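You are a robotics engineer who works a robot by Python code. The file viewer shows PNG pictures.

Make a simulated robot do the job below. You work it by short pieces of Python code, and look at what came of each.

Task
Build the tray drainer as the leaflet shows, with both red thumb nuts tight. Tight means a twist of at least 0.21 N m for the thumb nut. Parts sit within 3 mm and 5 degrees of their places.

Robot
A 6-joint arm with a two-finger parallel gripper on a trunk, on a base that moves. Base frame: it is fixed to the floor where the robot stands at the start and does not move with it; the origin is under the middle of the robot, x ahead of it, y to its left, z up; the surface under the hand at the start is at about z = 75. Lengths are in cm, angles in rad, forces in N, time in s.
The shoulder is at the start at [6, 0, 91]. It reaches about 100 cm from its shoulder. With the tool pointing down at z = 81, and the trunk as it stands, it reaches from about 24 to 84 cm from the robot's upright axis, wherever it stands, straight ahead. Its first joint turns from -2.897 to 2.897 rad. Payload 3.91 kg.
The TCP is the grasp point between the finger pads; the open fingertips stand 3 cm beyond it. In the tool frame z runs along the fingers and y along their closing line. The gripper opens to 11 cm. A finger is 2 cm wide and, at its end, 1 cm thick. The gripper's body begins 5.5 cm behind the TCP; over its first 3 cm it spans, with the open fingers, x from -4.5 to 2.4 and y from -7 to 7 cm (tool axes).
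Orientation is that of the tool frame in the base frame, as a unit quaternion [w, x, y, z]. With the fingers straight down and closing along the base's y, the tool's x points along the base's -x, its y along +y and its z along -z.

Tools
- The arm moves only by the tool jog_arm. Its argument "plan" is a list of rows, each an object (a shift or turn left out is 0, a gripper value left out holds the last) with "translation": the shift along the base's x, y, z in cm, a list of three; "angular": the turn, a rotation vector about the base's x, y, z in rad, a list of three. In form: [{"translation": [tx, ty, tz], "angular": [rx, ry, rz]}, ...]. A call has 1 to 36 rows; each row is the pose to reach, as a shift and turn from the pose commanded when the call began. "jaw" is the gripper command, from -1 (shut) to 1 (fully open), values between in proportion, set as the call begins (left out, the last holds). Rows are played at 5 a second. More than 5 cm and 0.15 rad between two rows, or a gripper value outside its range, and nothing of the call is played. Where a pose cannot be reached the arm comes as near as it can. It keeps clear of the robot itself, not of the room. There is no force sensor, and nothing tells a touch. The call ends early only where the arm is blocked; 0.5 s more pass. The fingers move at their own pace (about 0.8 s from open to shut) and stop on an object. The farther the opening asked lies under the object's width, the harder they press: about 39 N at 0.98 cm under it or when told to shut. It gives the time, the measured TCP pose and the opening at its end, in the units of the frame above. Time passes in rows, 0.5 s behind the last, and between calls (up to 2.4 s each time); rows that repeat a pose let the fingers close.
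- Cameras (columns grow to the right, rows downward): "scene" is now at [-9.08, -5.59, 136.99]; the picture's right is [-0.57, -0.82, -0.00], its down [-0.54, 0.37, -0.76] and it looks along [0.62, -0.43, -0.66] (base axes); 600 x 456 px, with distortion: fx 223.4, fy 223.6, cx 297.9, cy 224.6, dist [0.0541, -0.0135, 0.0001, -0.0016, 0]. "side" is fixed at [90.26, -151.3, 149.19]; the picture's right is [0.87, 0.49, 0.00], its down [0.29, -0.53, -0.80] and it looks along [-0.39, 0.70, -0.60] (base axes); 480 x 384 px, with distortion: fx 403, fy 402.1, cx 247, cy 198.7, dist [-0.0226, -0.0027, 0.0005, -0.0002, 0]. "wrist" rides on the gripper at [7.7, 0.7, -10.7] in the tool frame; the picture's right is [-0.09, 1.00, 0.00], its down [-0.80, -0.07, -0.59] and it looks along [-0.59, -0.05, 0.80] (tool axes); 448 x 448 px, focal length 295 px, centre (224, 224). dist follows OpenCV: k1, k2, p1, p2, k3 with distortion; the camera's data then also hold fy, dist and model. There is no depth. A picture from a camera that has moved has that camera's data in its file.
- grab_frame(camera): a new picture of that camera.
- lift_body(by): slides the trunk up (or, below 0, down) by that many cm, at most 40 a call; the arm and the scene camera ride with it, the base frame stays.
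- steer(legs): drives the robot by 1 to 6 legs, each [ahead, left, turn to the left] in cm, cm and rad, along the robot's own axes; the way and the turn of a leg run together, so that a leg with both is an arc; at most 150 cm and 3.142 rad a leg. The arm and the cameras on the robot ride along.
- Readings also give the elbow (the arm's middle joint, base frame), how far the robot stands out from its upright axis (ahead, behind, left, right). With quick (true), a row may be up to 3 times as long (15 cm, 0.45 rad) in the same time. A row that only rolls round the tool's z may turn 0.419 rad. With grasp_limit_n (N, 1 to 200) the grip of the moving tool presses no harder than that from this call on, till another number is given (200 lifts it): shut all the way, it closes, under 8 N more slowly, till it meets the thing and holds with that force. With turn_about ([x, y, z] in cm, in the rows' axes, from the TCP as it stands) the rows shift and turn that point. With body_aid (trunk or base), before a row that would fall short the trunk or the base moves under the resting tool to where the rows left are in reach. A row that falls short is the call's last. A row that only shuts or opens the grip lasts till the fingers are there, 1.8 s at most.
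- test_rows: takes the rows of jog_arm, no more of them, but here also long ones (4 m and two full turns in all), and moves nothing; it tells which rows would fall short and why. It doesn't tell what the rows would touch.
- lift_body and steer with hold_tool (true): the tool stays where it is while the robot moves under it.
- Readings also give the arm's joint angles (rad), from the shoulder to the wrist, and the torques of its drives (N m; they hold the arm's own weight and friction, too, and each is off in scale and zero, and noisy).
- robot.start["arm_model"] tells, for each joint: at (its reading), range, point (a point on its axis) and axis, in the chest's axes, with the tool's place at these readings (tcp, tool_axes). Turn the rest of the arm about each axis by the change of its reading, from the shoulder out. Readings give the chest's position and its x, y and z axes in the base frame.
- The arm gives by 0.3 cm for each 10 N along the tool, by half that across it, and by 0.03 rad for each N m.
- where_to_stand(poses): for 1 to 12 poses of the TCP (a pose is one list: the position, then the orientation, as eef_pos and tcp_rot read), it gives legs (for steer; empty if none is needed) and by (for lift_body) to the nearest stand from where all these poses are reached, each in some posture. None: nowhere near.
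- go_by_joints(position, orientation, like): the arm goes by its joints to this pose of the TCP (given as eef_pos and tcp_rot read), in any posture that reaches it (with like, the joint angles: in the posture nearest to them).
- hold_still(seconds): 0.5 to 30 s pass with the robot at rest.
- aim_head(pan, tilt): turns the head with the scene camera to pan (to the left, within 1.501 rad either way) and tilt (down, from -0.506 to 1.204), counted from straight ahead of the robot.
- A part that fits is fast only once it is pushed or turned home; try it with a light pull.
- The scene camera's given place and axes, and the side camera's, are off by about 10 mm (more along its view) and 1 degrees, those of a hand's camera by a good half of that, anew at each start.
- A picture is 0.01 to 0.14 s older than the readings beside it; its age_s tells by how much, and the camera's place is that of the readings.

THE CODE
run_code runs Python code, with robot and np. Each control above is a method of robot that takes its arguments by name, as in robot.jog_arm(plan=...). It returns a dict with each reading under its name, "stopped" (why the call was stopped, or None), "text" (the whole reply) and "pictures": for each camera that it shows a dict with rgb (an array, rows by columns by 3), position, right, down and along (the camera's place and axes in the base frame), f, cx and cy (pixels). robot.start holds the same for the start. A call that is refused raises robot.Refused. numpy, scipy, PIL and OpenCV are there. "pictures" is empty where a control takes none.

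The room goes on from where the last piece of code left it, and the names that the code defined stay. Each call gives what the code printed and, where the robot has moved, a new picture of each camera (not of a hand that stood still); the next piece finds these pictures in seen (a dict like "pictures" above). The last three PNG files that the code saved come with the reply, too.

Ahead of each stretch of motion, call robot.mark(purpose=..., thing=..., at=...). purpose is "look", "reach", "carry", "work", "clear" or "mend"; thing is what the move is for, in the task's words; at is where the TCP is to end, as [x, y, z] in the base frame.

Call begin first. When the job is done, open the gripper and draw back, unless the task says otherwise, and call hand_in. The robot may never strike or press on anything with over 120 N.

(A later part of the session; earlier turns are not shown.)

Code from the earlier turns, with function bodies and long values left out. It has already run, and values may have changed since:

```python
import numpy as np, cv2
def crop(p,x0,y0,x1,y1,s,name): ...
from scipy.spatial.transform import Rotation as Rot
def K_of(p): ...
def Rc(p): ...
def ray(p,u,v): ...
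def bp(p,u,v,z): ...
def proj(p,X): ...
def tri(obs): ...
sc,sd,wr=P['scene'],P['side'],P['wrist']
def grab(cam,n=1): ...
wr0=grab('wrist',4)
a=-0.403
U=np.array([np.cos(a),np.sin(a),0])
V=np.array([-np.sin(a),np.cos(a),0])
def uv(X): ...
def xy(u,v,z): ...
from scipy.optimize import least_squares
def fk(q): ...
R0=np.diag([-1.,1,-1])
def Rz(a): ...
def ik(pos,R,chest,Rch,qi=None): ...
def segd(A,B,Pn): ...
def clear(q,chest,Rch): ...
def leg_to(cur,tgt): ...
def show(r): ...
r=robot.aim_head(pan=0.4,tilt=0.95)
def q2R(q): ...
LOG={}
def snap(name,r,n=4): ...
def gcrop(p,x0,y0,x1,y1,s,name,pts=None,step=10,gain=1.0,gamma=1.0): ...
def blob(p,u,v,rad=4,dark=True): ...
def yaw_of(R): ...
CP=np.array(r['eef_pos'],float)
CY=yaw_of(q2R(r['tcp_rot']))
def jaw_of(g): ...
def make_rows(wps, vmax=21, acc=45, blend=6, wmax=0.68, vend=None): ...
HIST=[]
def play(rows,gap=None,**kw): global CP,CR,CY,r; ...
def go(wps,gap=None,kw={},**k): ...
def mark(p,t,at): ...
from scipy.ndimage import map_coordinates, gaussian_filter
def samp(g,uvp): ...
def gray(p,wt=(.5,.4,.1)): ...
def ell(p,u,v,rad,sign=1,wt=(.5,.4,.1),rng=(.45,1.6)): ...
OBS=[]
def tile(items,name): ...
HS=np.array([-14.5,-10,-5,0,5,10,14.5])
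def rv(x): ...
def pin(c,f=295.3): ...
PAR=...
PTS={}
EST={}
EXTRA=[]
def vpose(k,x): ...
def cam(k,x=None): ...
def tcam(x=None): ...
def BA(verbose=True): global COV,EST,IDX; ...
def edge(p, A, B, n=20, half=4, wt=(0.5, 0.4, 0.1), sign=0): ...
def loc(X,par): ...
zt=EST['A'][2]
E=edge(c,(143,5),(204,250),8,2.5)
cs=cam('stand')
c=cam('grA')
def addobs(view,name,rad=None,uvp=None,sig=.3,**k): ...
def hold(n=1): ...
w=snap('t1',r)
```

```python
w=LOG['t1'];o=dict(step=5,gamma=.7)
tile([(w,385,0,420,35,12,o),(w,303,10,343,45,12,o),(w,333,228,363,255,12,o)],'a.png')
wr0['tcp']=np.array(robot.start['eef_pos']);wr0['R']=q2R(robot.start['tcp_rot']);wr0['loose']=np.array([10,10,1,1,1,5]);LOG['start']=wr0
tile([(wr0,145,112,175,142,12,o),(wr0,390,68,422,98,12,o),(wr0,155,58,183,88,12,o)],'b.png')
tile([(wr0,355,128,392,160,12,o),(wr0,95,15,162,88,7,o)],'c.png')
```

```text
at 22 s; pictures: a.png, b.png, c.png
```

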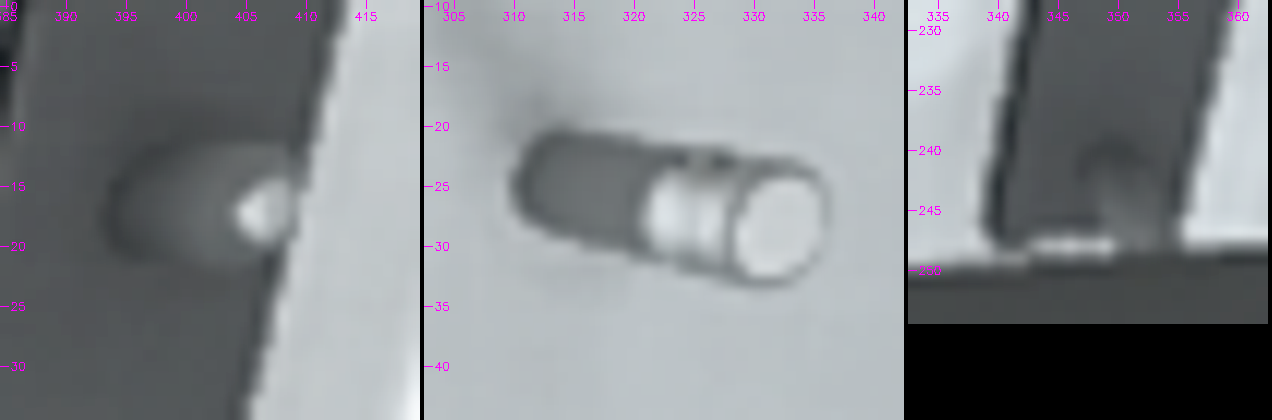

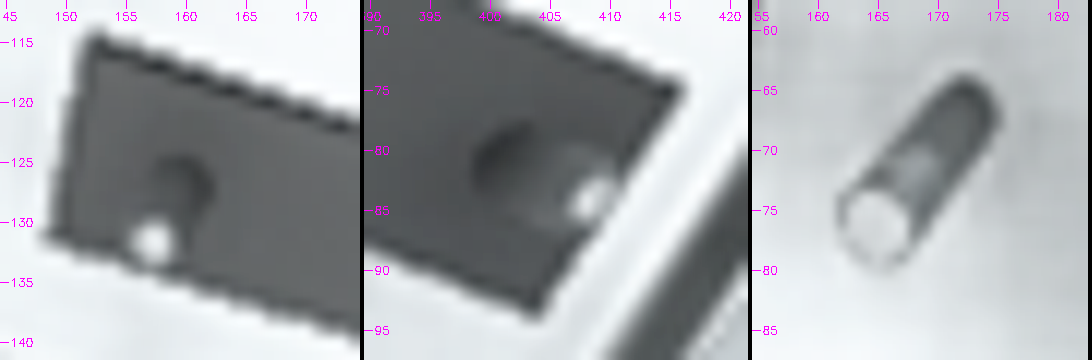

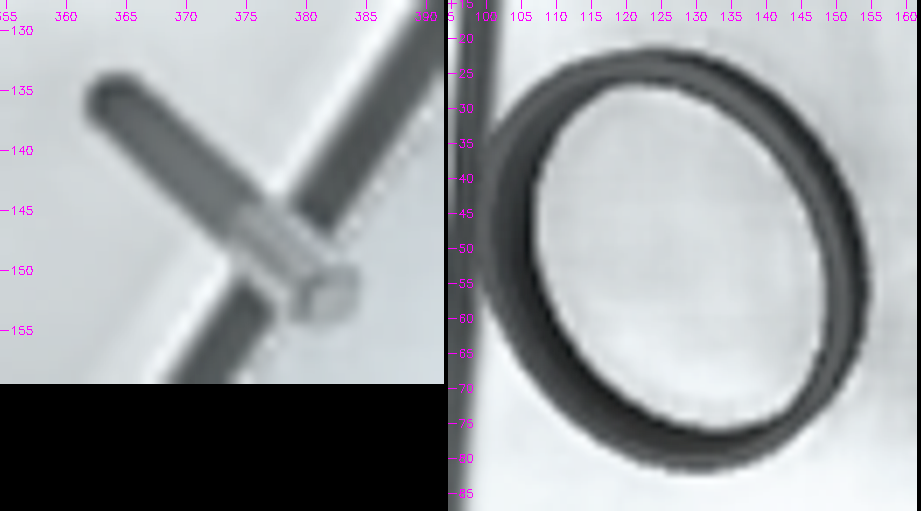

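```python
PAR['tr']=(np.array([49.,-5,np.pi/2]),np.array([5,5,.5]))
PAR['tz']=(np.array([75.3,75.8,77.2,81.2]),np.ones(4)*.7)   # floor, strip top, pin tip, stud top
PAR['tg']=(np.array([7.5,14.5,16.,1.5]),np.array([1,1,.5,.3]))   # half spacing, stud x, strip half length, strip half width
def TP(x,lx,ly,z):
    t=x['tr'];return xy(t[0]+lx*np.cos(t[2])-ly*np.sin(t[2]),t[1]+lx*np.sin(t[2])+ly*np.cos(t[2]),z)
for sn,sy in (('N',1),('F',-1)):
    for en,sx in (('L',1),('R',-1)):
        PTS['pt'+sn+en]=lambda x,sx=sx,sy=sy: TP(x,sx*14.5,sy*x['tg'][0],x['tz'][2])
        PTS['pb'+sn+en]=lambda x,sx=sx,sy=sy: TP(x,sx*14.5,sy*x['tg'][0],x['tz'][1])
        for cn,k in (('n',1),('f',-1)):
            PTS['sc'+sn+en+cn]=lambda x,sx=sx,sy=sy,k=k: TP(x,sx*x['tg'][2],sy*x['tg'][0]+k*x['tg'][3],x['tz'][1])
for en,sx in (('L',1),('R',-1)):
    PTS['st'+en]=lambda x,sx=sx: TP(x,sx*x['tg'][1],0,x['tz'][3]);PTS['sb'+en]=lambda x,sx=sx: TP(x,sx*x['tg'][1],0,x['tz'][0])
OBS+=[('start','ptFR',157.3,131.8,.4),('start','pbFR',159.3,127.3,.7),('start','ptNL',408.6,84.2,.4),('start','pbNL',402,81.6,.7),('start','stR',164.8,76.5,.4),('start','sbR',172.3,66.7,.6),('start','stL',381.7,152,.4),('start','sbL',364,136,.6),
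 ('start','scFRn',151.8,115,.7),('start','scFRf',148.3,131.5,.6),('start','scNLn',416,75.3,.7),('start','scNLf',404.2,94.3,.6),
 ('t1','ptNR',406.5,17,.4),('t1','pbNR',397.7,16.7,.8),('t1','stR',332.2,28.2,.4),('t1','sbR',313.7,24.7,.6),('t1','pbNL',349.7,241.7,.7)]
def bpf(c,E,z):
    E=np.atleast_2d(E);d=np.c_[(E[:,0]-223.5)/c['f'],(E[:,1]-223.5)/c['f'],np.ones(len(E))]@Rc(c).T;return c['position']+d*((z-c['position'][2])/d[:,2])[:,None]
def tl(X,par):
    X=np.atleast_2d(X);d=np.c_[X@U,X@V]-par[:2];th=par[-1];return np.c_[d@[np.cos(th),np.sin(th)],d@[-np.sin(th),np.cos(th)]]
def addline(view,E,fn,zf,sig=.06,pn='tr'):
    EXTRA.append(lambda x: (tl(bpf(cam(view,x),E,zf(x)),x[pn])[:,1]-fn(x))/sig)
E=edge(LOG['t1'],(412,3),(356,240),6,2.5);addline('t1',E,lambda x:x['tg'][0]+x['tg'][3],lambda x:x['tz'][1]);E1=E
E=edge(LOG['start'],(156,134),(255,164),4,2.5);addline('start',E,lambda x:-x['tg'][0]-x['tg'][3],lambda x:x['tz'][1],.08)
E=edge(LOG['start'],(190,6),(398,92),5,2.5);addline('start',E,lambda x:x['tg'][0]-x['tg'][3],lambda x:x['tz'][1],.08)
BA(['c','t','v:t1','v:start'])
print(tl(bpf(cam('t1'),E1,EST['tz'][1]),EST['tr']).T)
def railhand(view):
    p=LOG[view];tc=tcam();h2=ell(p,210.5,92.5,9.3)[0];h3=ell(p,221,197.5,6.7)[0]
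    # depth from the 5 cm pitch, rail taken level
    z=least_squares(lambda z:np.linalg.norm(np.diff(bpf(tc,[h2,h3],z[0]),axis=0))-5,[1.4]).x[0];H=bpf(tc,[h2,h3],z)
    L=bpf(tc,edge(p,(161,3),(186,165),8,3),z);R_=bpf(tc,edge(p,(244.5,3),(249.5,160),8,1.5),z)
    print(view,h2,h3,'\n',H,'\nleft',np.polyfit(L[:,0],L[:,1],1),'right',np.polyfit(R_[:,0],R_[:,1],1));return H
railhand('clA');railhand('t1')
```

```text
cost 18.8 n 100
ct [  7.785   0.75  -11.409] +- [0.057 0.042 0.094]
cr [-0.0036  0.0064 -0.0045] +- [0.002 0.002 0.002]
tr [48.916 -4.856  1.567] +- [0.096 0.092 0.004]
tz [75.309 76.061 77.892 81.441] +- [0.184 0.142 0.131 0.141]
tg [ 7.961 14.499 15.884  1.207] +- [0.03  0.032 0.059 0.027]
v:start [-0.1751  0.1263 -0.0139 -0.0001 -0.     -0.0011] +- [0.107 0.108 0.057 0.001 0.001 0.003]
v:t1 [ 0.0017 -0.0013  0.0054  0.0001  0.0002  0.    ] +- [0.06  0.06  0.057 0.001 0.001 0.001]
[[-15.458 -11.467  -6.757  -1.115   5.765  14.335]
 [  9.164   9.164   9.163   9.163   9.163   9.146]]
clA [210.369  92.75 ] [220.833 197.601] 
 [[ 4.945  0.015  1.392]
 [-0.055 -0.003  1.392]] 
left [ 0.008 -1.524] right [0.002 1.497]
t1 [210.2    94.912] [220.878 197.675] 
 [[ 4.817 -0.013  1.593]
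 [-0.183 -0.013  1.593]] 
left [ 0.005 -1.532] right [0.003 1.507]
at 22 s; pictures: none, as the robot has not moved
```

```python
tg=TP(EST,-0.055,EST['tg'][0],82.6);ty=a+EST['tr'][2]+0.005
go([(tg+[0,0,5],ty),(tg,ty,8)],blend=4)
w=snap('t2',r);c=cam('t2')
def overlay(view,name,s=3,box=(0,0,448,280),lines=(),pts=(),**k):
    c=cam(view);P_=[]
    for A,B in lines: P_+=list(proj(c,np.linspace(A,B,25)))
    for X in pts: P_+=list(proj(c,X))
    gcrop(c,*box,s,name,pts=P_,step=20,**k)
def strips(x=None):
    x=x or EST;return [(TP(x,-16,sy*x['tg'][0]+k*x['tg'][3],x['tz'][1]),TP(x,16,sy*x['tg'][0]+k*x['tg'][3],x['tz'][1])) for sy in(1,-1) for k in(1,-1)]
overlay('t2','a.png',lines=strips())
```

```text
t 24.4 rows 10 stop None uvz [40.828 -4.607 82.67 ] err [-0.127  0.276  0.07 ] rot [-0.002  0.006  0.   ] gap 2.95 
   q [-1.337, 1.087, 0.0, 1.477, 0.005, 0.579, -0.166] tq [1.18, -26.05, 0.62, -3.77, -0.66, 0.4, 0.1] chest z 111.85
at 24 s; pictures: scene, wrist, side, a.png
```

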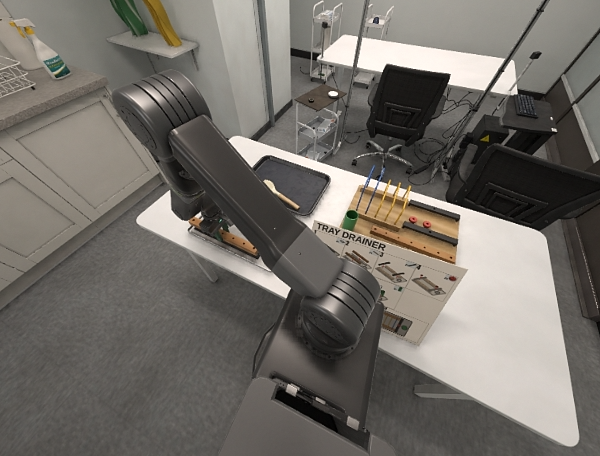

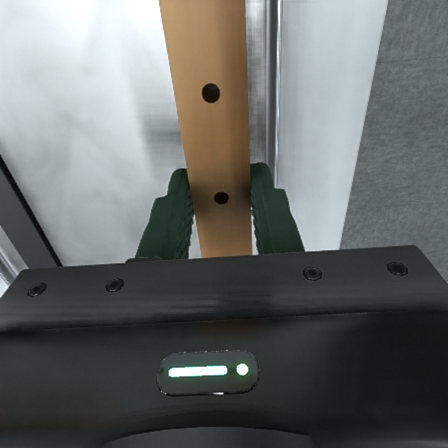

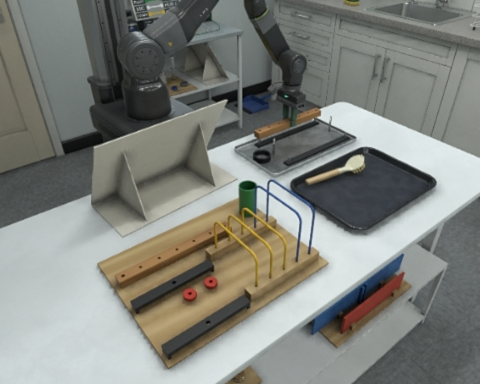

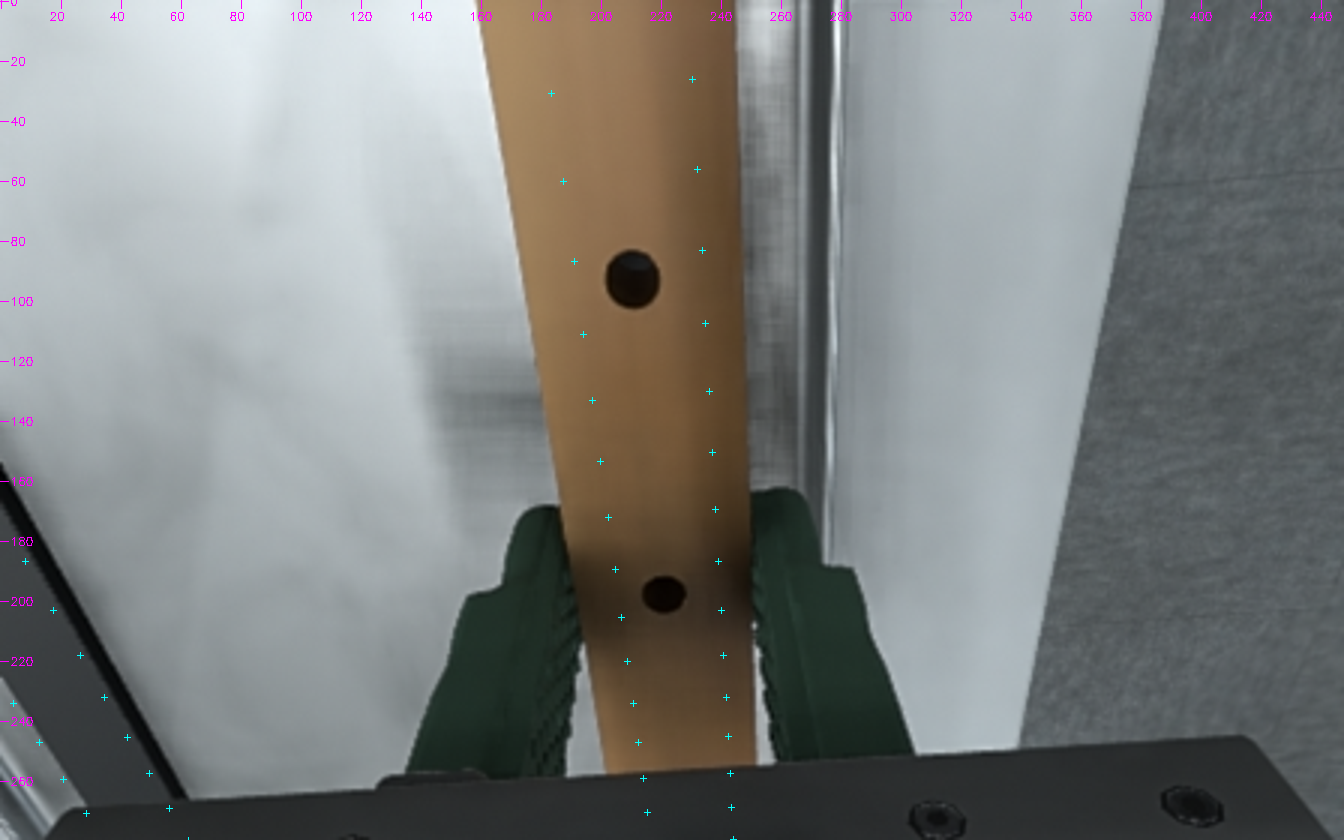

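```python
def fkw(rr,ch=None,Rch=None):
    p,R,_=fk(np.array(rr['joint angles']))
    if ch is None: ch=np.array(rr['chest position']);Rch=np.array(rr['chest axes']).T
    return ch+Rch@p,Rch@R
chm=np.mean([h['r']['chest position'] for h in HIST],0);Rchm=Rot.from_matrix([np.array(h['r']['chest axes']).T for h in HIST]).mean().as_matrix()
def report():
  for h in HIST:
    rr=h['r'];p,R=fkw(rr);p2,R2=fkw(rr,chm,Rchm);Rcm=Rz(h['cy'])@R0;ro=lambda M:uv(Rot.from_matrix(M@Rcm.T).as_rotvec())*1000
    print('read-cmd',uv(rr['eef_pos']-h['cp']),np.round(ro(q2R(rr['tcp_rot']))),'| fk-cmd',uv(p-h['cp']),np.round(ro(R)),'| fk(mean chest)',uv(p2-h['cp']),np.round(ro(R2)),'| chest',uv(rr['chest position']-chm),np.round(1000*uv(Rot.from_matrix(np.array(rr['chest axes']).T@Rchm.T).as_rotvec()),1))
report()
c=cam('t2');c1=cam('t1')
print('far strip outer',tl(bpf(c,edge(c,(2,228),(26,265),5,3),EST['tz'][1]),EST['tr']).T)
print('far strip inner top',tl(bpf(c,edge(c,(2,167),(54,259),5,2.5,sign=1),EST['tz'][1]),EST['tr']).T)
print('far strip inner bottom',tl(bpf(c,edge(c,(3,159),(59,260),5,2.5),EST['tz'][0]),EST['tr']).T)
print('t1 near strip inner bottom',tl(bpf(c1,edge(c1,(383,3),(339.5,240),5,2.5),EST['tz'][0]),EST['tr']).T)
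print('table edge t2',tl(bpf(c,edge(c,(387,3),(340,243),5,3),75),EST['tr']).T)
print('table edge t1',tl(bpf(c1,edge(c1,(446,124),(405,240),5,3),75),EST['tr']).T)
print('rim t2',tl(bpf(c,edge(c,(281,3),(277.5,180),5,1.5),76.4),EST['tr']).T)
print('rim t1',tl(bpf(c1,edge(c1,(439,3),(372.5,240),5,1.5),76.4),EST['tr']).T)
tile([(c,0,140,80,280,6,dict(gamma=.6)),(c,235,0,300,140,6,dict(gamma=.9))],'a.png')
```

```text
read-cmd [-0.046  0.017  0.17 ] [ 2.  3. -6.] | fk-cmd [-0.146  0.211  0.317] [ 1.  3. -7.] | fk(mean chest) [-0.193  0.291  0.304] [ 1.  2. -7.] | chest [ 0.054 -0.101  0.046] [ 0.9  0.3 -0. ]
read-cmd [ 0.056 -0.05   0.15 ] [ 1.  4. -5.] | fk-cmd [0.063 0.062 0.277] [ 2.  4. -2.] | fk(mean chest) [-0.003  0.14   0.27 ] [ 1.  3. -2.] | chest [ 0.08  -0.111  0.046] [ 1.1  0.4 -0. ]
read-cmd [ 0.003 -0.029  0.02 ] [-5.  3. -0.] | fk-cmd [0.016 0.042 0.221] [-4.  3.  0.] | fk(mean chest) [-0.05   0.129  0.218] [-5.  3.  0.] | chest [ 0.084 -0.121  0.046] [ 1.   0.5 -0. ]
read-cmd [-0.103  0.029  0.1  ] [-5.  3. -7.] | fk-cmd [-0.204  0.006  0.012] [-5.  4. -7.] | fk(mean chest) [-0.116 -0.067  0.172] [-4.  5. -7.] | chest [-0.091  0.087 -0.124] [-1.2 -0.3  0. ]
read-cmd [-0.127  0.276  0.07 ] [-4.  5.  0.] | fk-cmd [-0.189  0.254  0.151] [-4.  2.  1.] | fk(mean chest) [-0.09   0.06   0.238] [-2.  3.  1.] | chest [-0.127  0.246 -0.014] [-1.8 -1.   0. ]
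far strip outer [[ 4.754  5.659  6.613  7.61   8.652]
 [-9.033 -9.03  -9.037 -9.035 -9.023]]
far strip inner top [[-0.068  1.684  3.627  5.8    8.236]
 [-6.518 -6.524 -6.523 -6.521 -6.501]]
far strip inner bottom [[-0.355  1.58   3.753  6.209  8.999]
 [-6.685 -6.678 -6.678 -6.677 -6.667]]
t1 near strip inner bottom [[-15.675 -10.486  -4.066   4.061  14.689]
 [  6.726   6.71    6.727   6.735   6.745]]
table edge t2 [[-6.969 -4.192 -0.75   3.628  9.387]
 [17.402 17.408 17.416 17.425 17.447]]
table edge t1 [[-2.729  1.068  5.369 10.264 15.897]
 [17.33  17.329 17.344 17.345 17.345]]
rim t2 [[-7.419 -5.569 -3.423 -0.884  2.163]
 [11.606 11.683 11.655 11.664 11.696]]
rim t1 [[-15.288 -10.249  -4.015   3.885  14.226]
 [ 11.423  11.399  11.393  11.386  11.394]]
at 24 s; pictures: a.png
```

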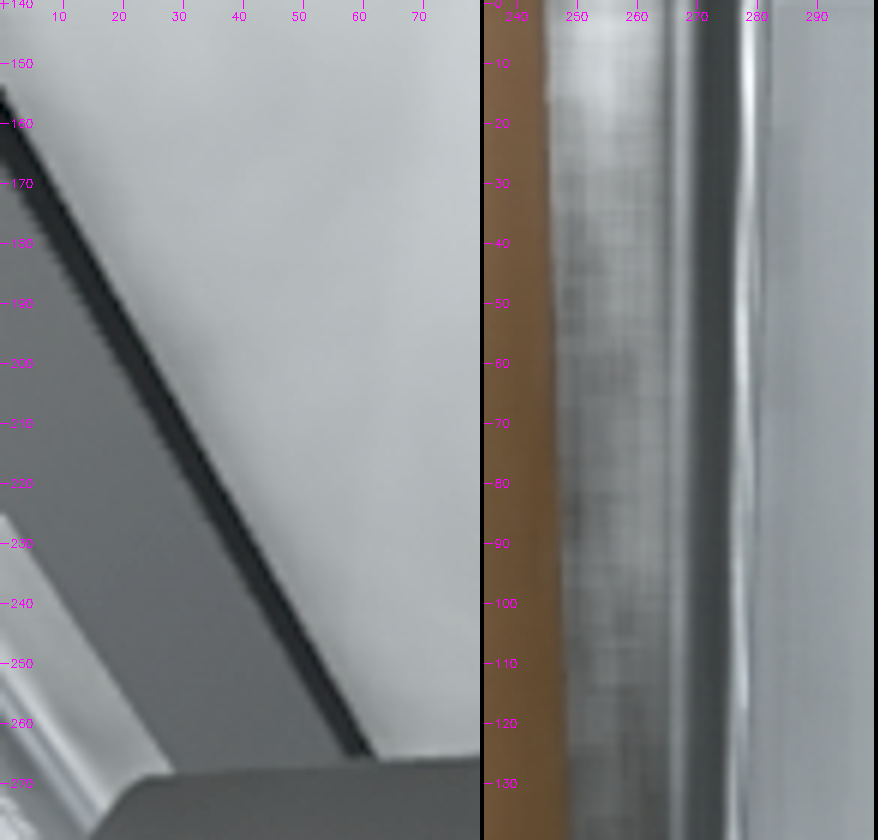

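```python
PAR['te']=(np.array([17.35,0.,75.]),np.array([1,.02,.15]))
addline('t2',edge(c,(2,228),(26,265),3,3),lambda x:-x['tg'][0]-x['tg'][3],lambda x:x['tz'][1],.04)
addline('t2',edge(c,(3,159),(59,260),4,2.5),lambda x:-x['tg'][0]+x['tg'][3],lambda x:x['tz'][0],.05)
addline('t2',edge(c,(2,167),(54,259),4,2.5,sign=1),lambda x:-x['tg'][0]+x['tg'][3],lambda x:x['tz'][1],.08)
addline('t1',edge(c1,(383,3),(339.5,240),5,2.5),lambda x:x['tg'][0]-x['tg'][3],lambda x:x['tz'][0],.06)
def addtable(view,E):
    def f(x):
        L=tl(bpf(cam(view,x),E,x['te'][2]),x['tr']);return (L[:,1]-x['te'][0]-x['te'][1]*L[:,0])/.05
    EXTRA.append(f)
addtable('t2',edge(c,(387,3),(340,243),5,3));addtable('t1',edge(c1,(446,124),(405,240),5,3))
BA(['c','t','v:t','v:start'])
def railpos(view,hx=-.055,hy=0,hz=1.39,yw=.003):
    t,R=vpose(view,EST)
    for s in (14.5,0,-14.5):
        X=t+R@np.array([hx+s,hy+yw*s,hz+2.4]);print(s,tl(X,EST['tr'])[0],round(X[2],2))
railpos('t2')
```

```text
cost 24.2 n 100
ct [  7.79    0.74  -11.413] +- [0.055 0.038 0.093]
cr [-0.0038  0.007  -0.0048] +- [0.002 0.002 0.002]
tr [48.839 -4.856  1.569] +- [0.04  0.091 0.003]
tz [75.336 75.949 77.869 81.423] +- [0.102 0.102 0.112 0.122]
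tg [ 7.975 14.505 15.919  1.247] +- [0.029 0.03  0.054 0.017]
te [17.353  0.001 74.983] +- [0.102 0.003 0.141]
v:start [-0.2409  0.1361 -0.0261 -0.0002 -0.0001  0.0001] +- [0.077 0.101 0.051 0.001 0.001 0.002]
v:t1 [-0.0309  0.0126  0.0047  0.0003  0.0007  0.0004] +- [0.053 0.059 0.055 0.001 0.001 0.001]
14.5 [-14.227   8.024] 78.94
0 [0.273 8.031] 78.88
-14.5 [14.773  8.039] 78.82
at 24 s; pictures: none, as the robot has not moved
```

```python
p0=CP+xy(.04,-.25,0)
go([(p0+[0,0,-.6],CY),(p0+[0,0,-1.8],CY,3)],vmax=5,blend=.3)
w=snap('t3',r);railpos('t3');print(ell(w,210.5,92.5,9.3)[0],ell(w,221,197.5,6.7)[0])
```

```text
t 25.6 rows 4 stop None uvz [40.974 -4.925 81.03 ] err [-0.02   0.208  0.23 ] rot [0.003 0.002 0.   ] gap 2.95 
   q [-1.333, 1.121, 0.0, 1.475, 0.007, 0.543, -0.169] tq [0.94, -24.78, 0.43, -0.92, -0.44, 1.06, 0.13] chest z 111.85
14.5 [-14.522   7.87 ] 77.21
0 [-0.022  7.878] 77.24
-14.5 [14.478  7.886] 77.27
[210.407  92.798] [220.815 197.678]
at 26 s; pictures: scene, wrist, side
```

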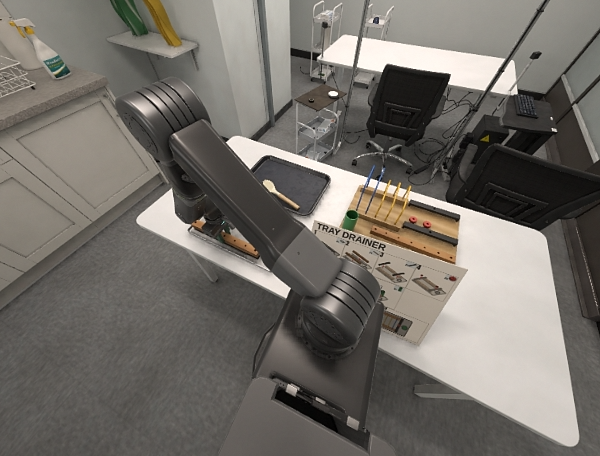

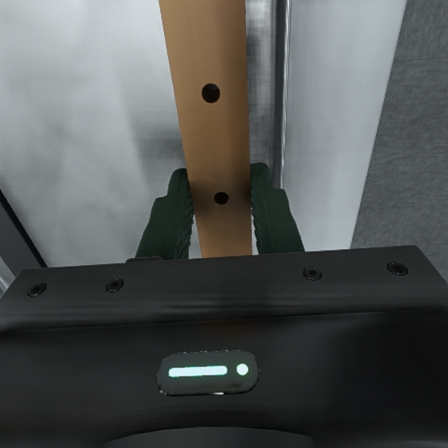

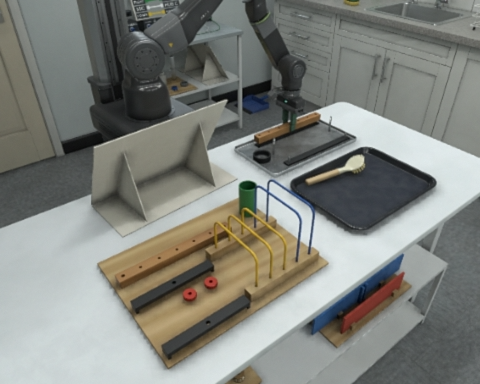

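```python
mark('work','wooden rail',CP+[0,0,-1.6])
go([(CP+xy(.03,.05,-1.6),CY)],vmax=3.5)
w=snap('t4',r);railpos('t4');print(ell(w,210.5,92.5,9.3)[0],ell(w,221,197.5,6.7)[0])
s=grab('side',4);crop(s,225,95,365,185,8,'a.png')
```

```text
t 26.5 rows 3 stop None uvz [40.979 -4.912 79.86 ] err [-0.045  0.171  0.66 ] rot [0.002 0.001 0.   ] gap 2.95 
   q [-1.333, 1.15, 0.0, 1.463, 0.003, 0.527, -0.168] tq [1.76, -18.06, 0.56, -0.25, 0.02, 0.81, -0.01] chest z 111.83
14.5 [-14.513   7.859] 76.05
0 [-0.013  7.866] 76.07
-14.5 [14.487  7.874] 76.09
[210.4    93.034] [220.902 197.776]
at 27 s; pictures: scene, wrist, side, a.png
```

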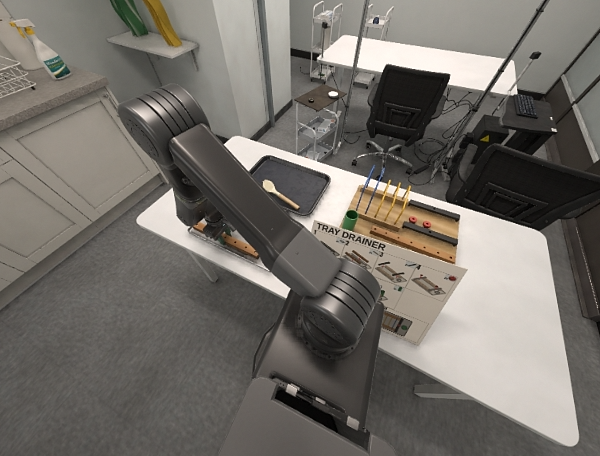

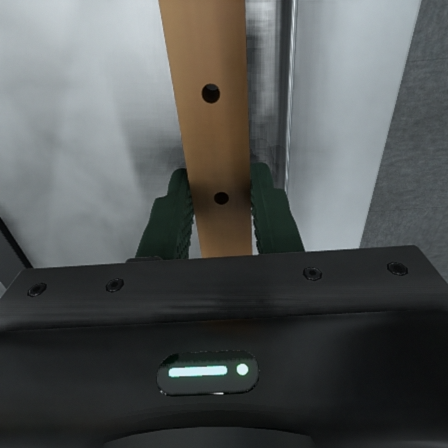

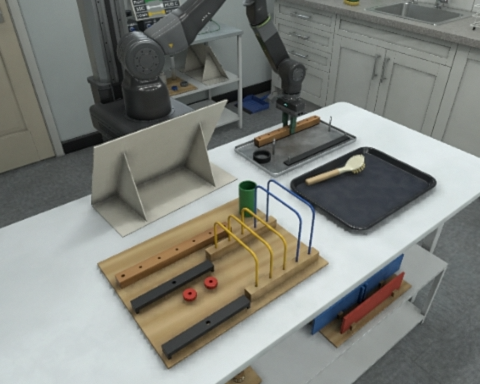

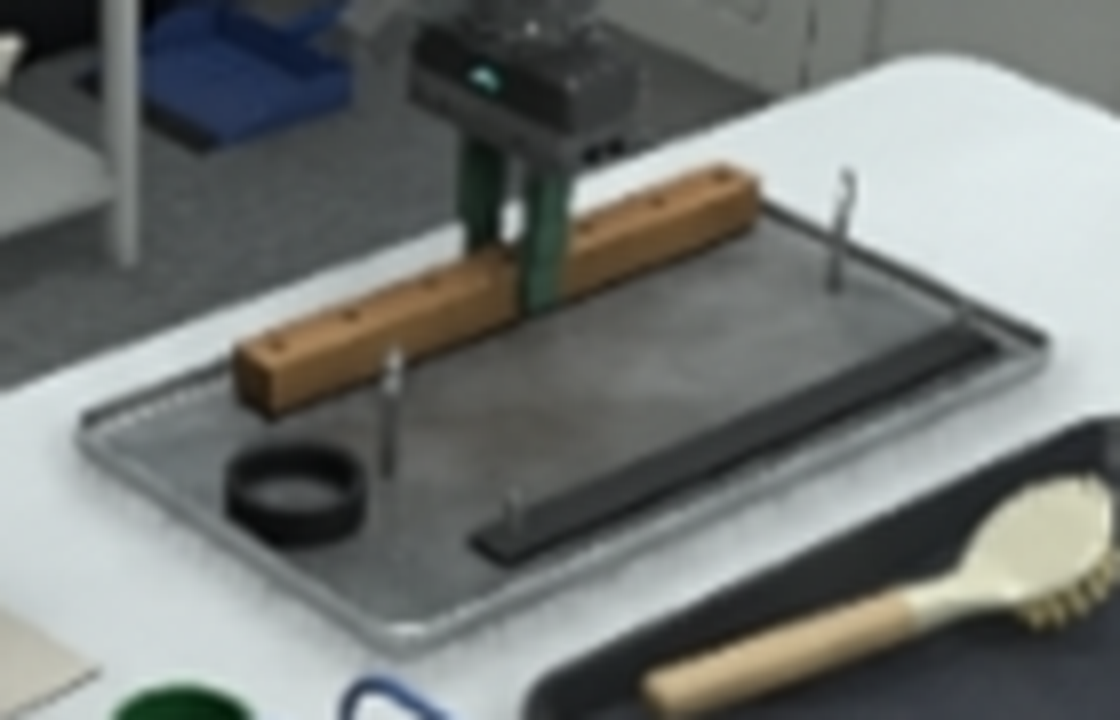

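```python
play(np.array([np.r_[CP+[0,0,-.4],CY]]))
w=snap('t5',r);railpos('t5');print(ell(w,210.5,92.5,9.3)[0],ell(w,221,197.5,6.7)[0])
```

```text
t 26.9 rows 1 stop None uvz [40.979 -4.912 79.86 ] err [-0.045  0.171  1.06 ] rot [0.002 0.001 0.   ] gap 2.95 
   q [-1.333, 1.152, 0.0, 1.461, 0.003, 0.529, -0.168] tq [-0.29, -14.64, 0.52, -1.02, 0.21, 0.21, 0.15] chest z 111.9
14.5 [-14.513   7.859] 76.05
0 [-0.013  7.866] 76.07
-14.5 [14.487  7.874] 76.09
[210.386  93.042] [220.897 197.787]
at 27 s; pictures: scene, wrist, side
```

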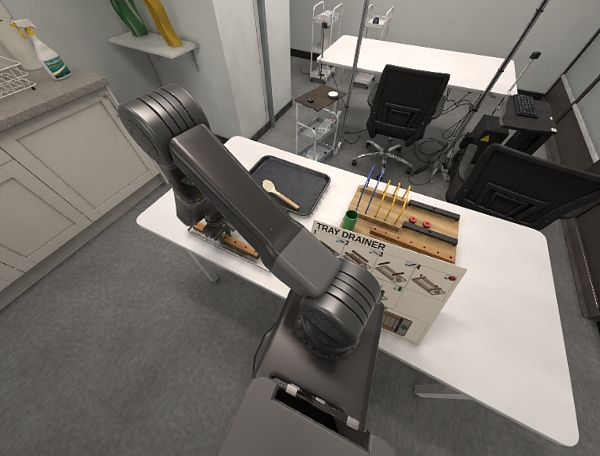

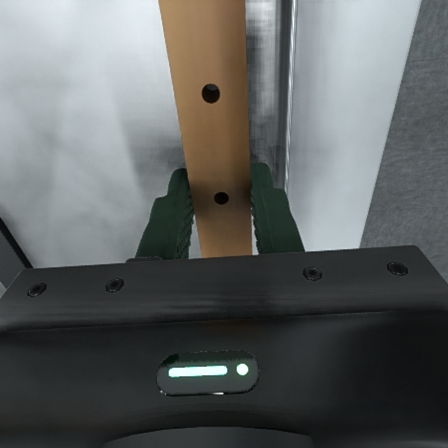

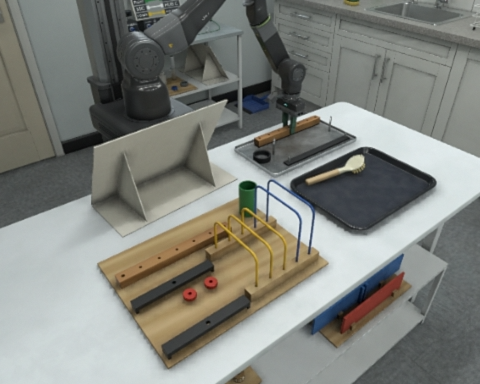

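```python
def release(gap,dz,thing):
    mark('clear',thing,CP+[0,0,dz]);play(np.array([np.r_[CP+[0,0,dz],CY]]))
def open_go(gap,wps,**k):
    return play(np.vstack([hold(1),make_rows(wps,**k)]),gap)
cs=cam('stand')
print('yellow corner',uv(tri([(cs,315,168),(sd,215.5,222.5)])[0]),'blue',uv(tri([(cs,393,178),(sd,257.5,186)])[0]))
release(4.4,.95,'wooden rail')
gB=xy(73.14,-72.69,79.5);yB=a+1.567+.004
mark('reach','wooden rail',gB)
open_go(4.4,[(CP+[0,0,13],CY),(xy(63,-30,100),yB),(gB+xy(0,-.5,20),yB),(gB+[0,0,4],yB),(gB,yB,9)],blend=[8,12,9,2])
w=snap('grB',r);c=cam('grB');gcrop(w,100,0,350,270,4,'a.png',pts=proj(c,[PTS[k](EST) for k in['B2','B3']]))
```

```text
yellow corner [ 79.686 -64.669  86.64 ] blue [ 79.438 -51.744  91.543]
t 27.4 rows 1 stop None uvz [40.944 -4.906 79.88 ] err [-0.081  0.177  0.13 ] rot [-0.001  0.002 -0.002] gap 2.95 
   q [-1.335, 1.147, 0.0, 1.464, 0.005, 0.529, -0.168] tq [0.92, -26.87, 0.51, -2.49, -0.43, 0.69, 0.02] chest z 111.69
t 34.8 rows 30 stop None uvz [ 73.028 -72.563  79.65 ] err [-0.112  0.127  0.15 ] rot [-0.001  0.004 -0.   ] gap 4.39 
   q [0.312, 1.14, 0.0, 1.511, -0.005, 0.492, -1.806] tq [0.77, -25.67, 0.58, -2.69, -0.51, 0.45, 0.11] chest z 111.89
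at 35 s; pictures: scene, wrist, side, a.png
```

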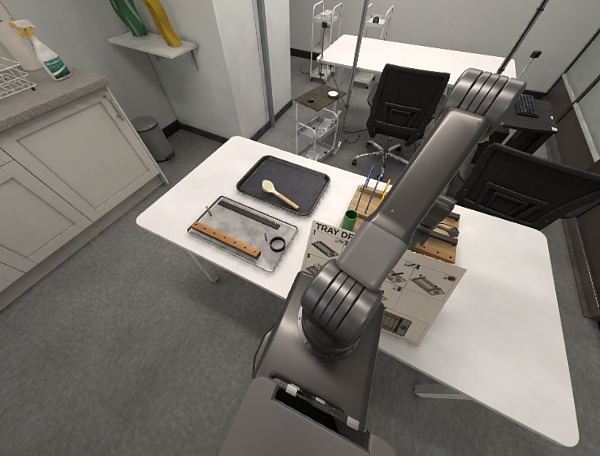

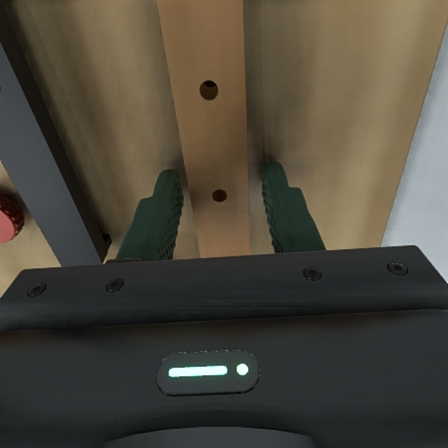

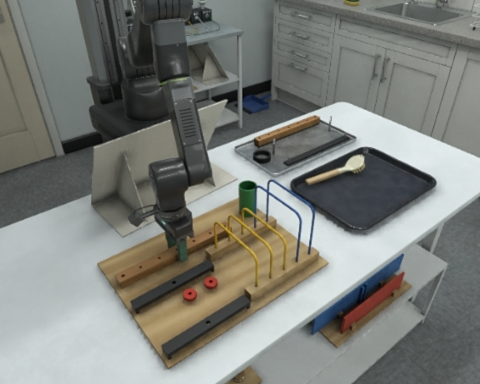

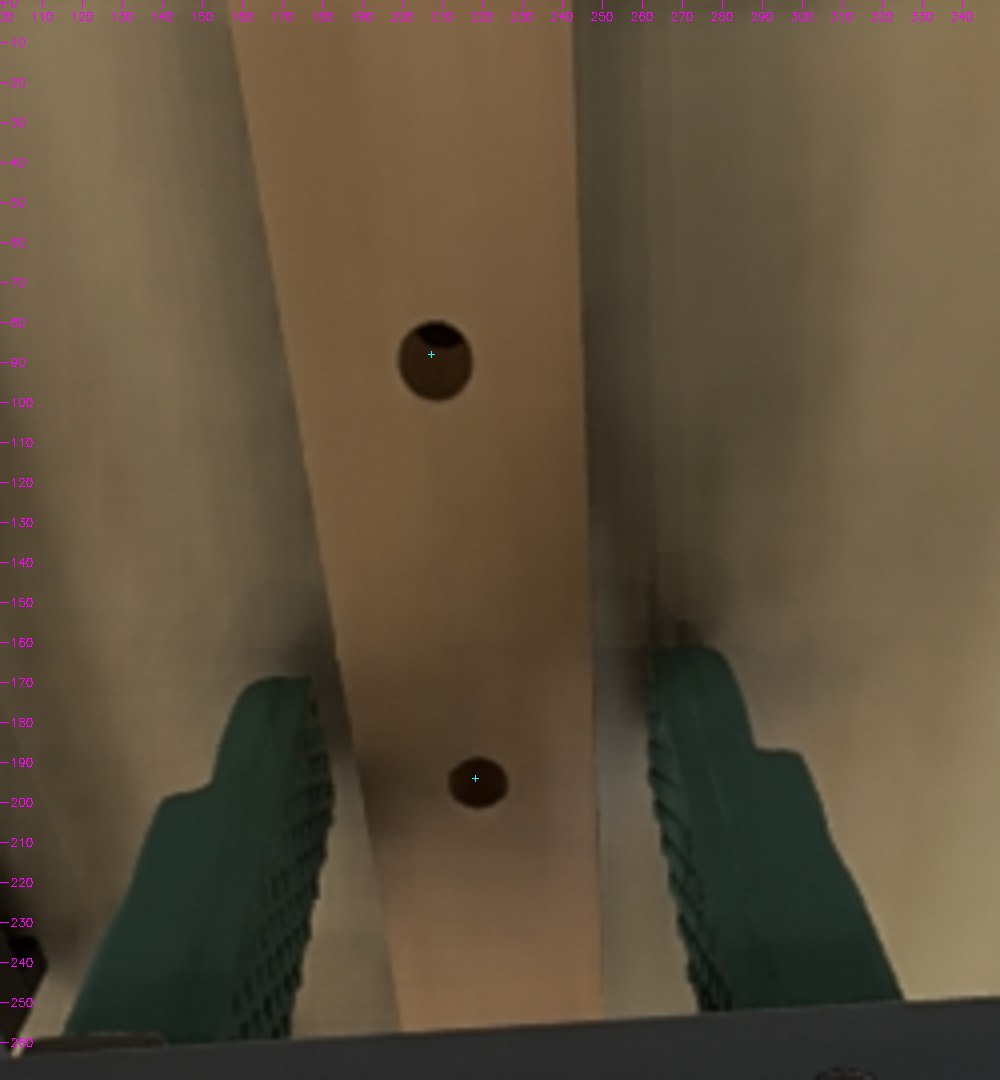

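```python
for n in ['B2','B3']: addobs('grB',n,.36)
PAR['ro']=(np.zeros(6),np.array([.03,.03,.002]*2))
EXTRA.append(lambda x:(x['rz'][0]-x['tz'][1]-2.4)/.05);PAR['rz']=(np.array([78.4]),np.array([.5]))
for k,(sn,sy) in enumerate((('N',1),('F',-1))):
    for i in range(7): PTS[sn+'H%d'%i]=lambda x,i=i,sy=sy,k=k: TP(x,HS[i]+x['ro'][3*k],sy*x['tg'][0]+x['ro'][3*k+1]+HS[i]*x['ro'][3*k+2],x['rz'][0])
OBS+=[('t4','NH2',210.4,93.03,.3),('t4','NH3',220.9,197.78,.3)]
BA(['c','t','r'])
tg=TP(EST,-.15,-EST['tg'][0],88);ty=a+EST['tr'][2]+0.003
mark('carry','wooden rail',tg-[0,0,8.2])
play(hold(1),gap=0);w=snap('clB',r);HB=railhand('clB')
go([(CP+xy(-.3,0,20),CY),(xy(65,-35,100),ty),(tg+[0,0,8],ty),(tg,ty,12)],blend=[7,12,7])
w=snap('t6',r);overlay('t6','a.png',pts=[PTS['NH%d'%i](EST) for i in range(7)])
```

```text
grB B2 [208.415  89.857] pred [207.275  88.13 ] ax [0.404 0.375]
grB B3 [219.078 195.338] pred [218.407 194.087] ax [0.378 0.315]
cost 28.8 n 108
ct [  7.804   0.747 -11.424] +- [0.052 0.035 0.09 ]
cr [-0.0043  0.0067 -0.0053] +- [0.002 0.002 0.002]
tr [48.847 -4.864  1.57 ] +- [0.035 0.067 0.003]
tz [75.384 76.01  77.92  81.452] +- [0.098 0.095 0.108 0.119]
tg [ 7.953 14.5   15.909  1.243] +- [0.025 0.029 0.054 0.016]
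te [17.372  0.001 74.969] +- [0.094 0.003 0.136]
ro [ 0.    -0.016  0.    -0.    -0.    -0.   ] +- [0.029 0.029 0.002 0.03  0.03  0.002]
rz [78.434] +- [0.099]
t 35.7 rows 1 stop None uvz [ 73.073 -72.566  79.68 ] err [-0.067  0.124  0.18 ] rot [0.002 0.004 0.001] gap 2.99 
   q [0.314, 1.14, 0.0, 1.508, -0.003, 0.497, -1.808] tq [1.05, -24.51, 0.52, -2.68, -0.48, 0.24, 0.12] chest z 111.9
clB [210.389  89.827] [220.729 195.052] 
 [[5.046 0.019 1.471]
 [0.046 0.    1.471]] 
left [ 0.005 -1.497] right [0.003 1.498]
t 42.0 rows 26 stop None uvz [56.739 -5.031 88.05 ] err [-0.061 -0.009  0.05 ] rot [-0.001  0.004 -0.   ] gap 2.99 
   q [-1.054, 1.058, 0.0, 1.276, 0.007, 0.81, -0.449] tq [1.09, -27.91, 0.65, -5.2, -0.7, 0.38, 0.05] chest z 111.87
at 42 s; pictures: scene, wrist, side, a.png
```

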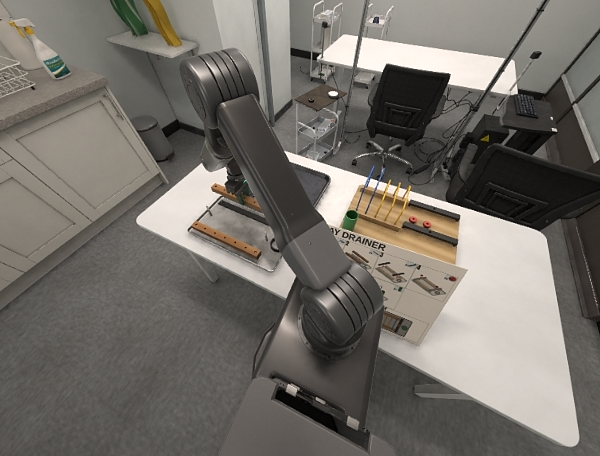

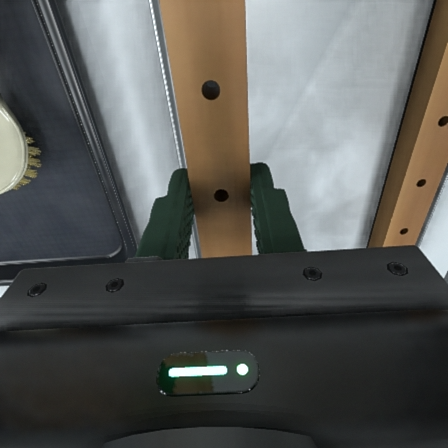

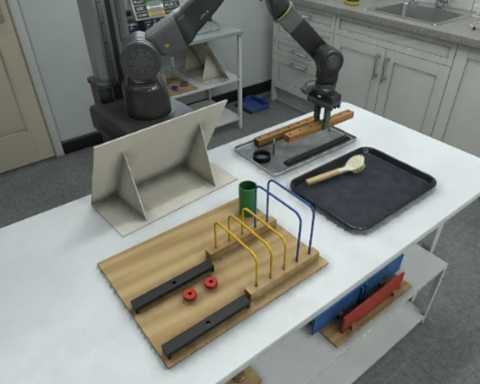

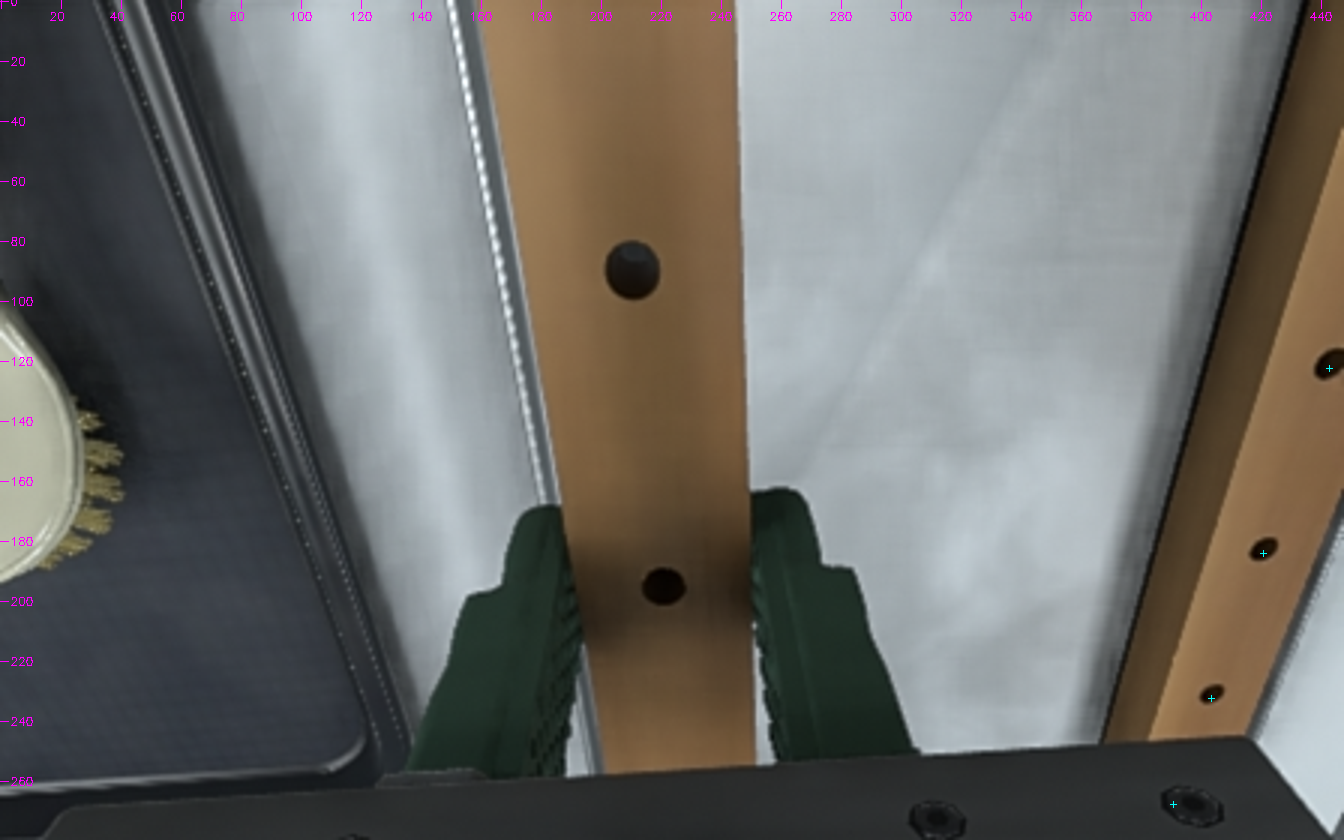

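```python
for n in ['NH4','NH5']: addobs('t6',n,.36)
c=cam('t6');e=blob(c,442.5,120.7,5);print(e);OBS.append(('t6','NH3',*e,.6))
BA(['c','t','r','v:t'])
hb=dict(hx=.046,hy=0,hz=1.47,yw=.003)
railpos('t6',**hb);print(ell(w,210.5,90,9.3)[0],ell(w,221,195,6.7)[0])
```

```text
t6 NH4 [420.901 182.55 ] pred [420.504 184.16 ] ax [0.416 0.263]
t6 NH5 [403.557 230.795] pred [403.181 232.381] ax [0.391 0.241]
[442.75  121.039]
cost 32.4 n 114
ct [  7.806   0.744 -11.422] +- [0.052 0.034 0.09 ]
cr [-0.0044  0.0069 -0.0047] +- [0.002 0.002 0.002]
tr [48.846 -4.882  1.57 ] +- [0.034 0.063 0.003]
tz [75.371 75.991 77.909 81.449] +- [0.098 0.094 0.108 0.119]
tg [ 7.961 14.502 15.914  1.246] +- [0.025 0.029 0.054 0.016]
te [17.372  0.001 74.973] +- [0.092 0.003 0.134]
ro [-0.004 -0.011  0.001 -0.     0.     0.   ] +- [0.029 0.028 0.002 0.03  0.03  0.002]
rz [78.402] +- [0.097]
v:t1 [-0.0298 -0.007   0.0016  0.0001  0.0007  0.0008] +- [0.049 0.048 0.055 0.001 0.001 0.001]
v:t4 [-0.084   0.0049 -0.0581 -0.0001  0.0001 -0.    ] +- [0.044 0.046 0.052 0.001 0.002 0.001]
v:t6 [ 0.0406  0.0297  0.0405  0.0006  0.     -0.0007] +- [0.044 0.05  0.053 0.001 0.001 0.001]
14.5 [-14.649  -7.889] 84.25
0 [-0.149 -7.903] 84.22
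-14.5 [14.351 -7.916] 84.2
[210.416  89.664] [220.767 195.12 ]
at 42 s; pictures: none, as the robot has not moved
```

```python
p0=CP+xy(.09,.09,0)
go([(p0+[0,0,-5.4],CY),(p0+[0,0,-7.0],CY,3)],vmax=12,blend=.5)
w=snap('t7',r);railpos('t7',**hb);print(ell(w,210.5,90,9.3)[0],ell(w,221,195,6.7)[0])
```

```text
t 43.6 rows 6 stop None uvz [56.914 -4.805 81.18 ] err [0.024 0.128 0.18 ] rot [0.006 0.002 0.002] gap 2.99 
   q [-1.054, 1.189, 0.0, 1.246, 0.007, 0.705, -0.45] tq [0.92, -26.47, 0.53, -2.87, -0.37, 1.12, 0.15] chest z 111.87
14.5 [-14.439  -8.089] 77.24
0 [ 0.06  -8.053] 77.31
-14.5 [14.56  -8.017] 77.38
[210.346  89.816] [220.759 195.115]
at 44 s; pictures: scene, wrist, side
```

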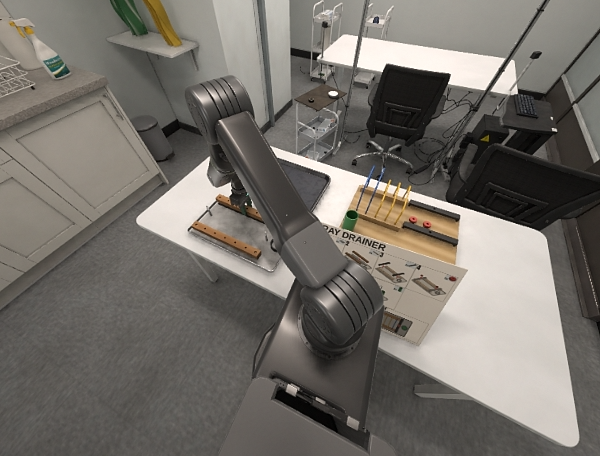

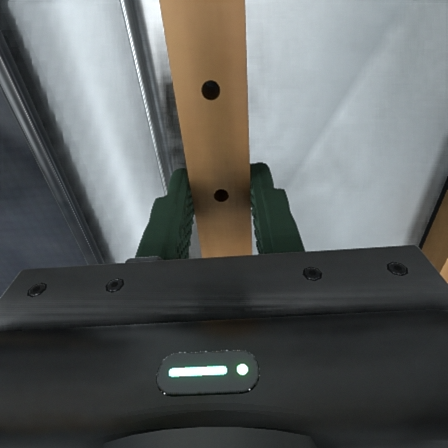

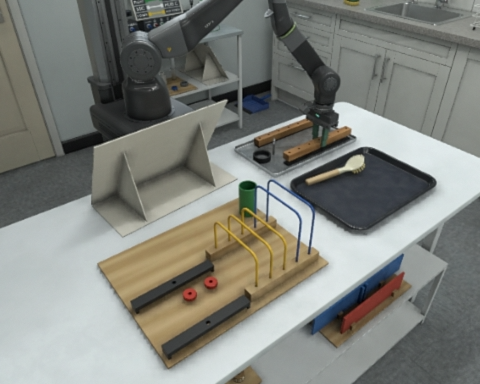

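```python
mark('work','wooden rail',CP+[0,0,-1.2])
go([(CP+xy(0,.05,-1.85),CY)],vmax=3.5)
w=snap('t8',r);railpos('t8',**hb);h2,h3=ell(w,210.5,90,9.3)[0],ell(w,221,195,6.7)[0];print(h2,h3)
s=grab('side',4);crop(s,225,95,365,185,8,'a.png')
```

```text
t 44.6 rows 4 stop None uvz [56.954 -4.874 79.78 ] err [0.064 0.008 0.63 ] rot [ 0.002  0.001 -0.   ] gap 2.99 
   q [-1.054, 1.22, 0.0, 1.229, 0.005, 0.693, -0.449] tq [-1.15, -19.02, 0.58, -2.24, 0.22, 0.28, 0.1] chest z 111.79
14.5 [-14.524  -8.098] 75.89
0 [-0.024 -8.102] 75.91
-14.5 [14.476 -8.106] 75.93
[210.239  89.893] [220.75  195.218]
at 45 s; pictures: scene, wrist, side, a.png
```

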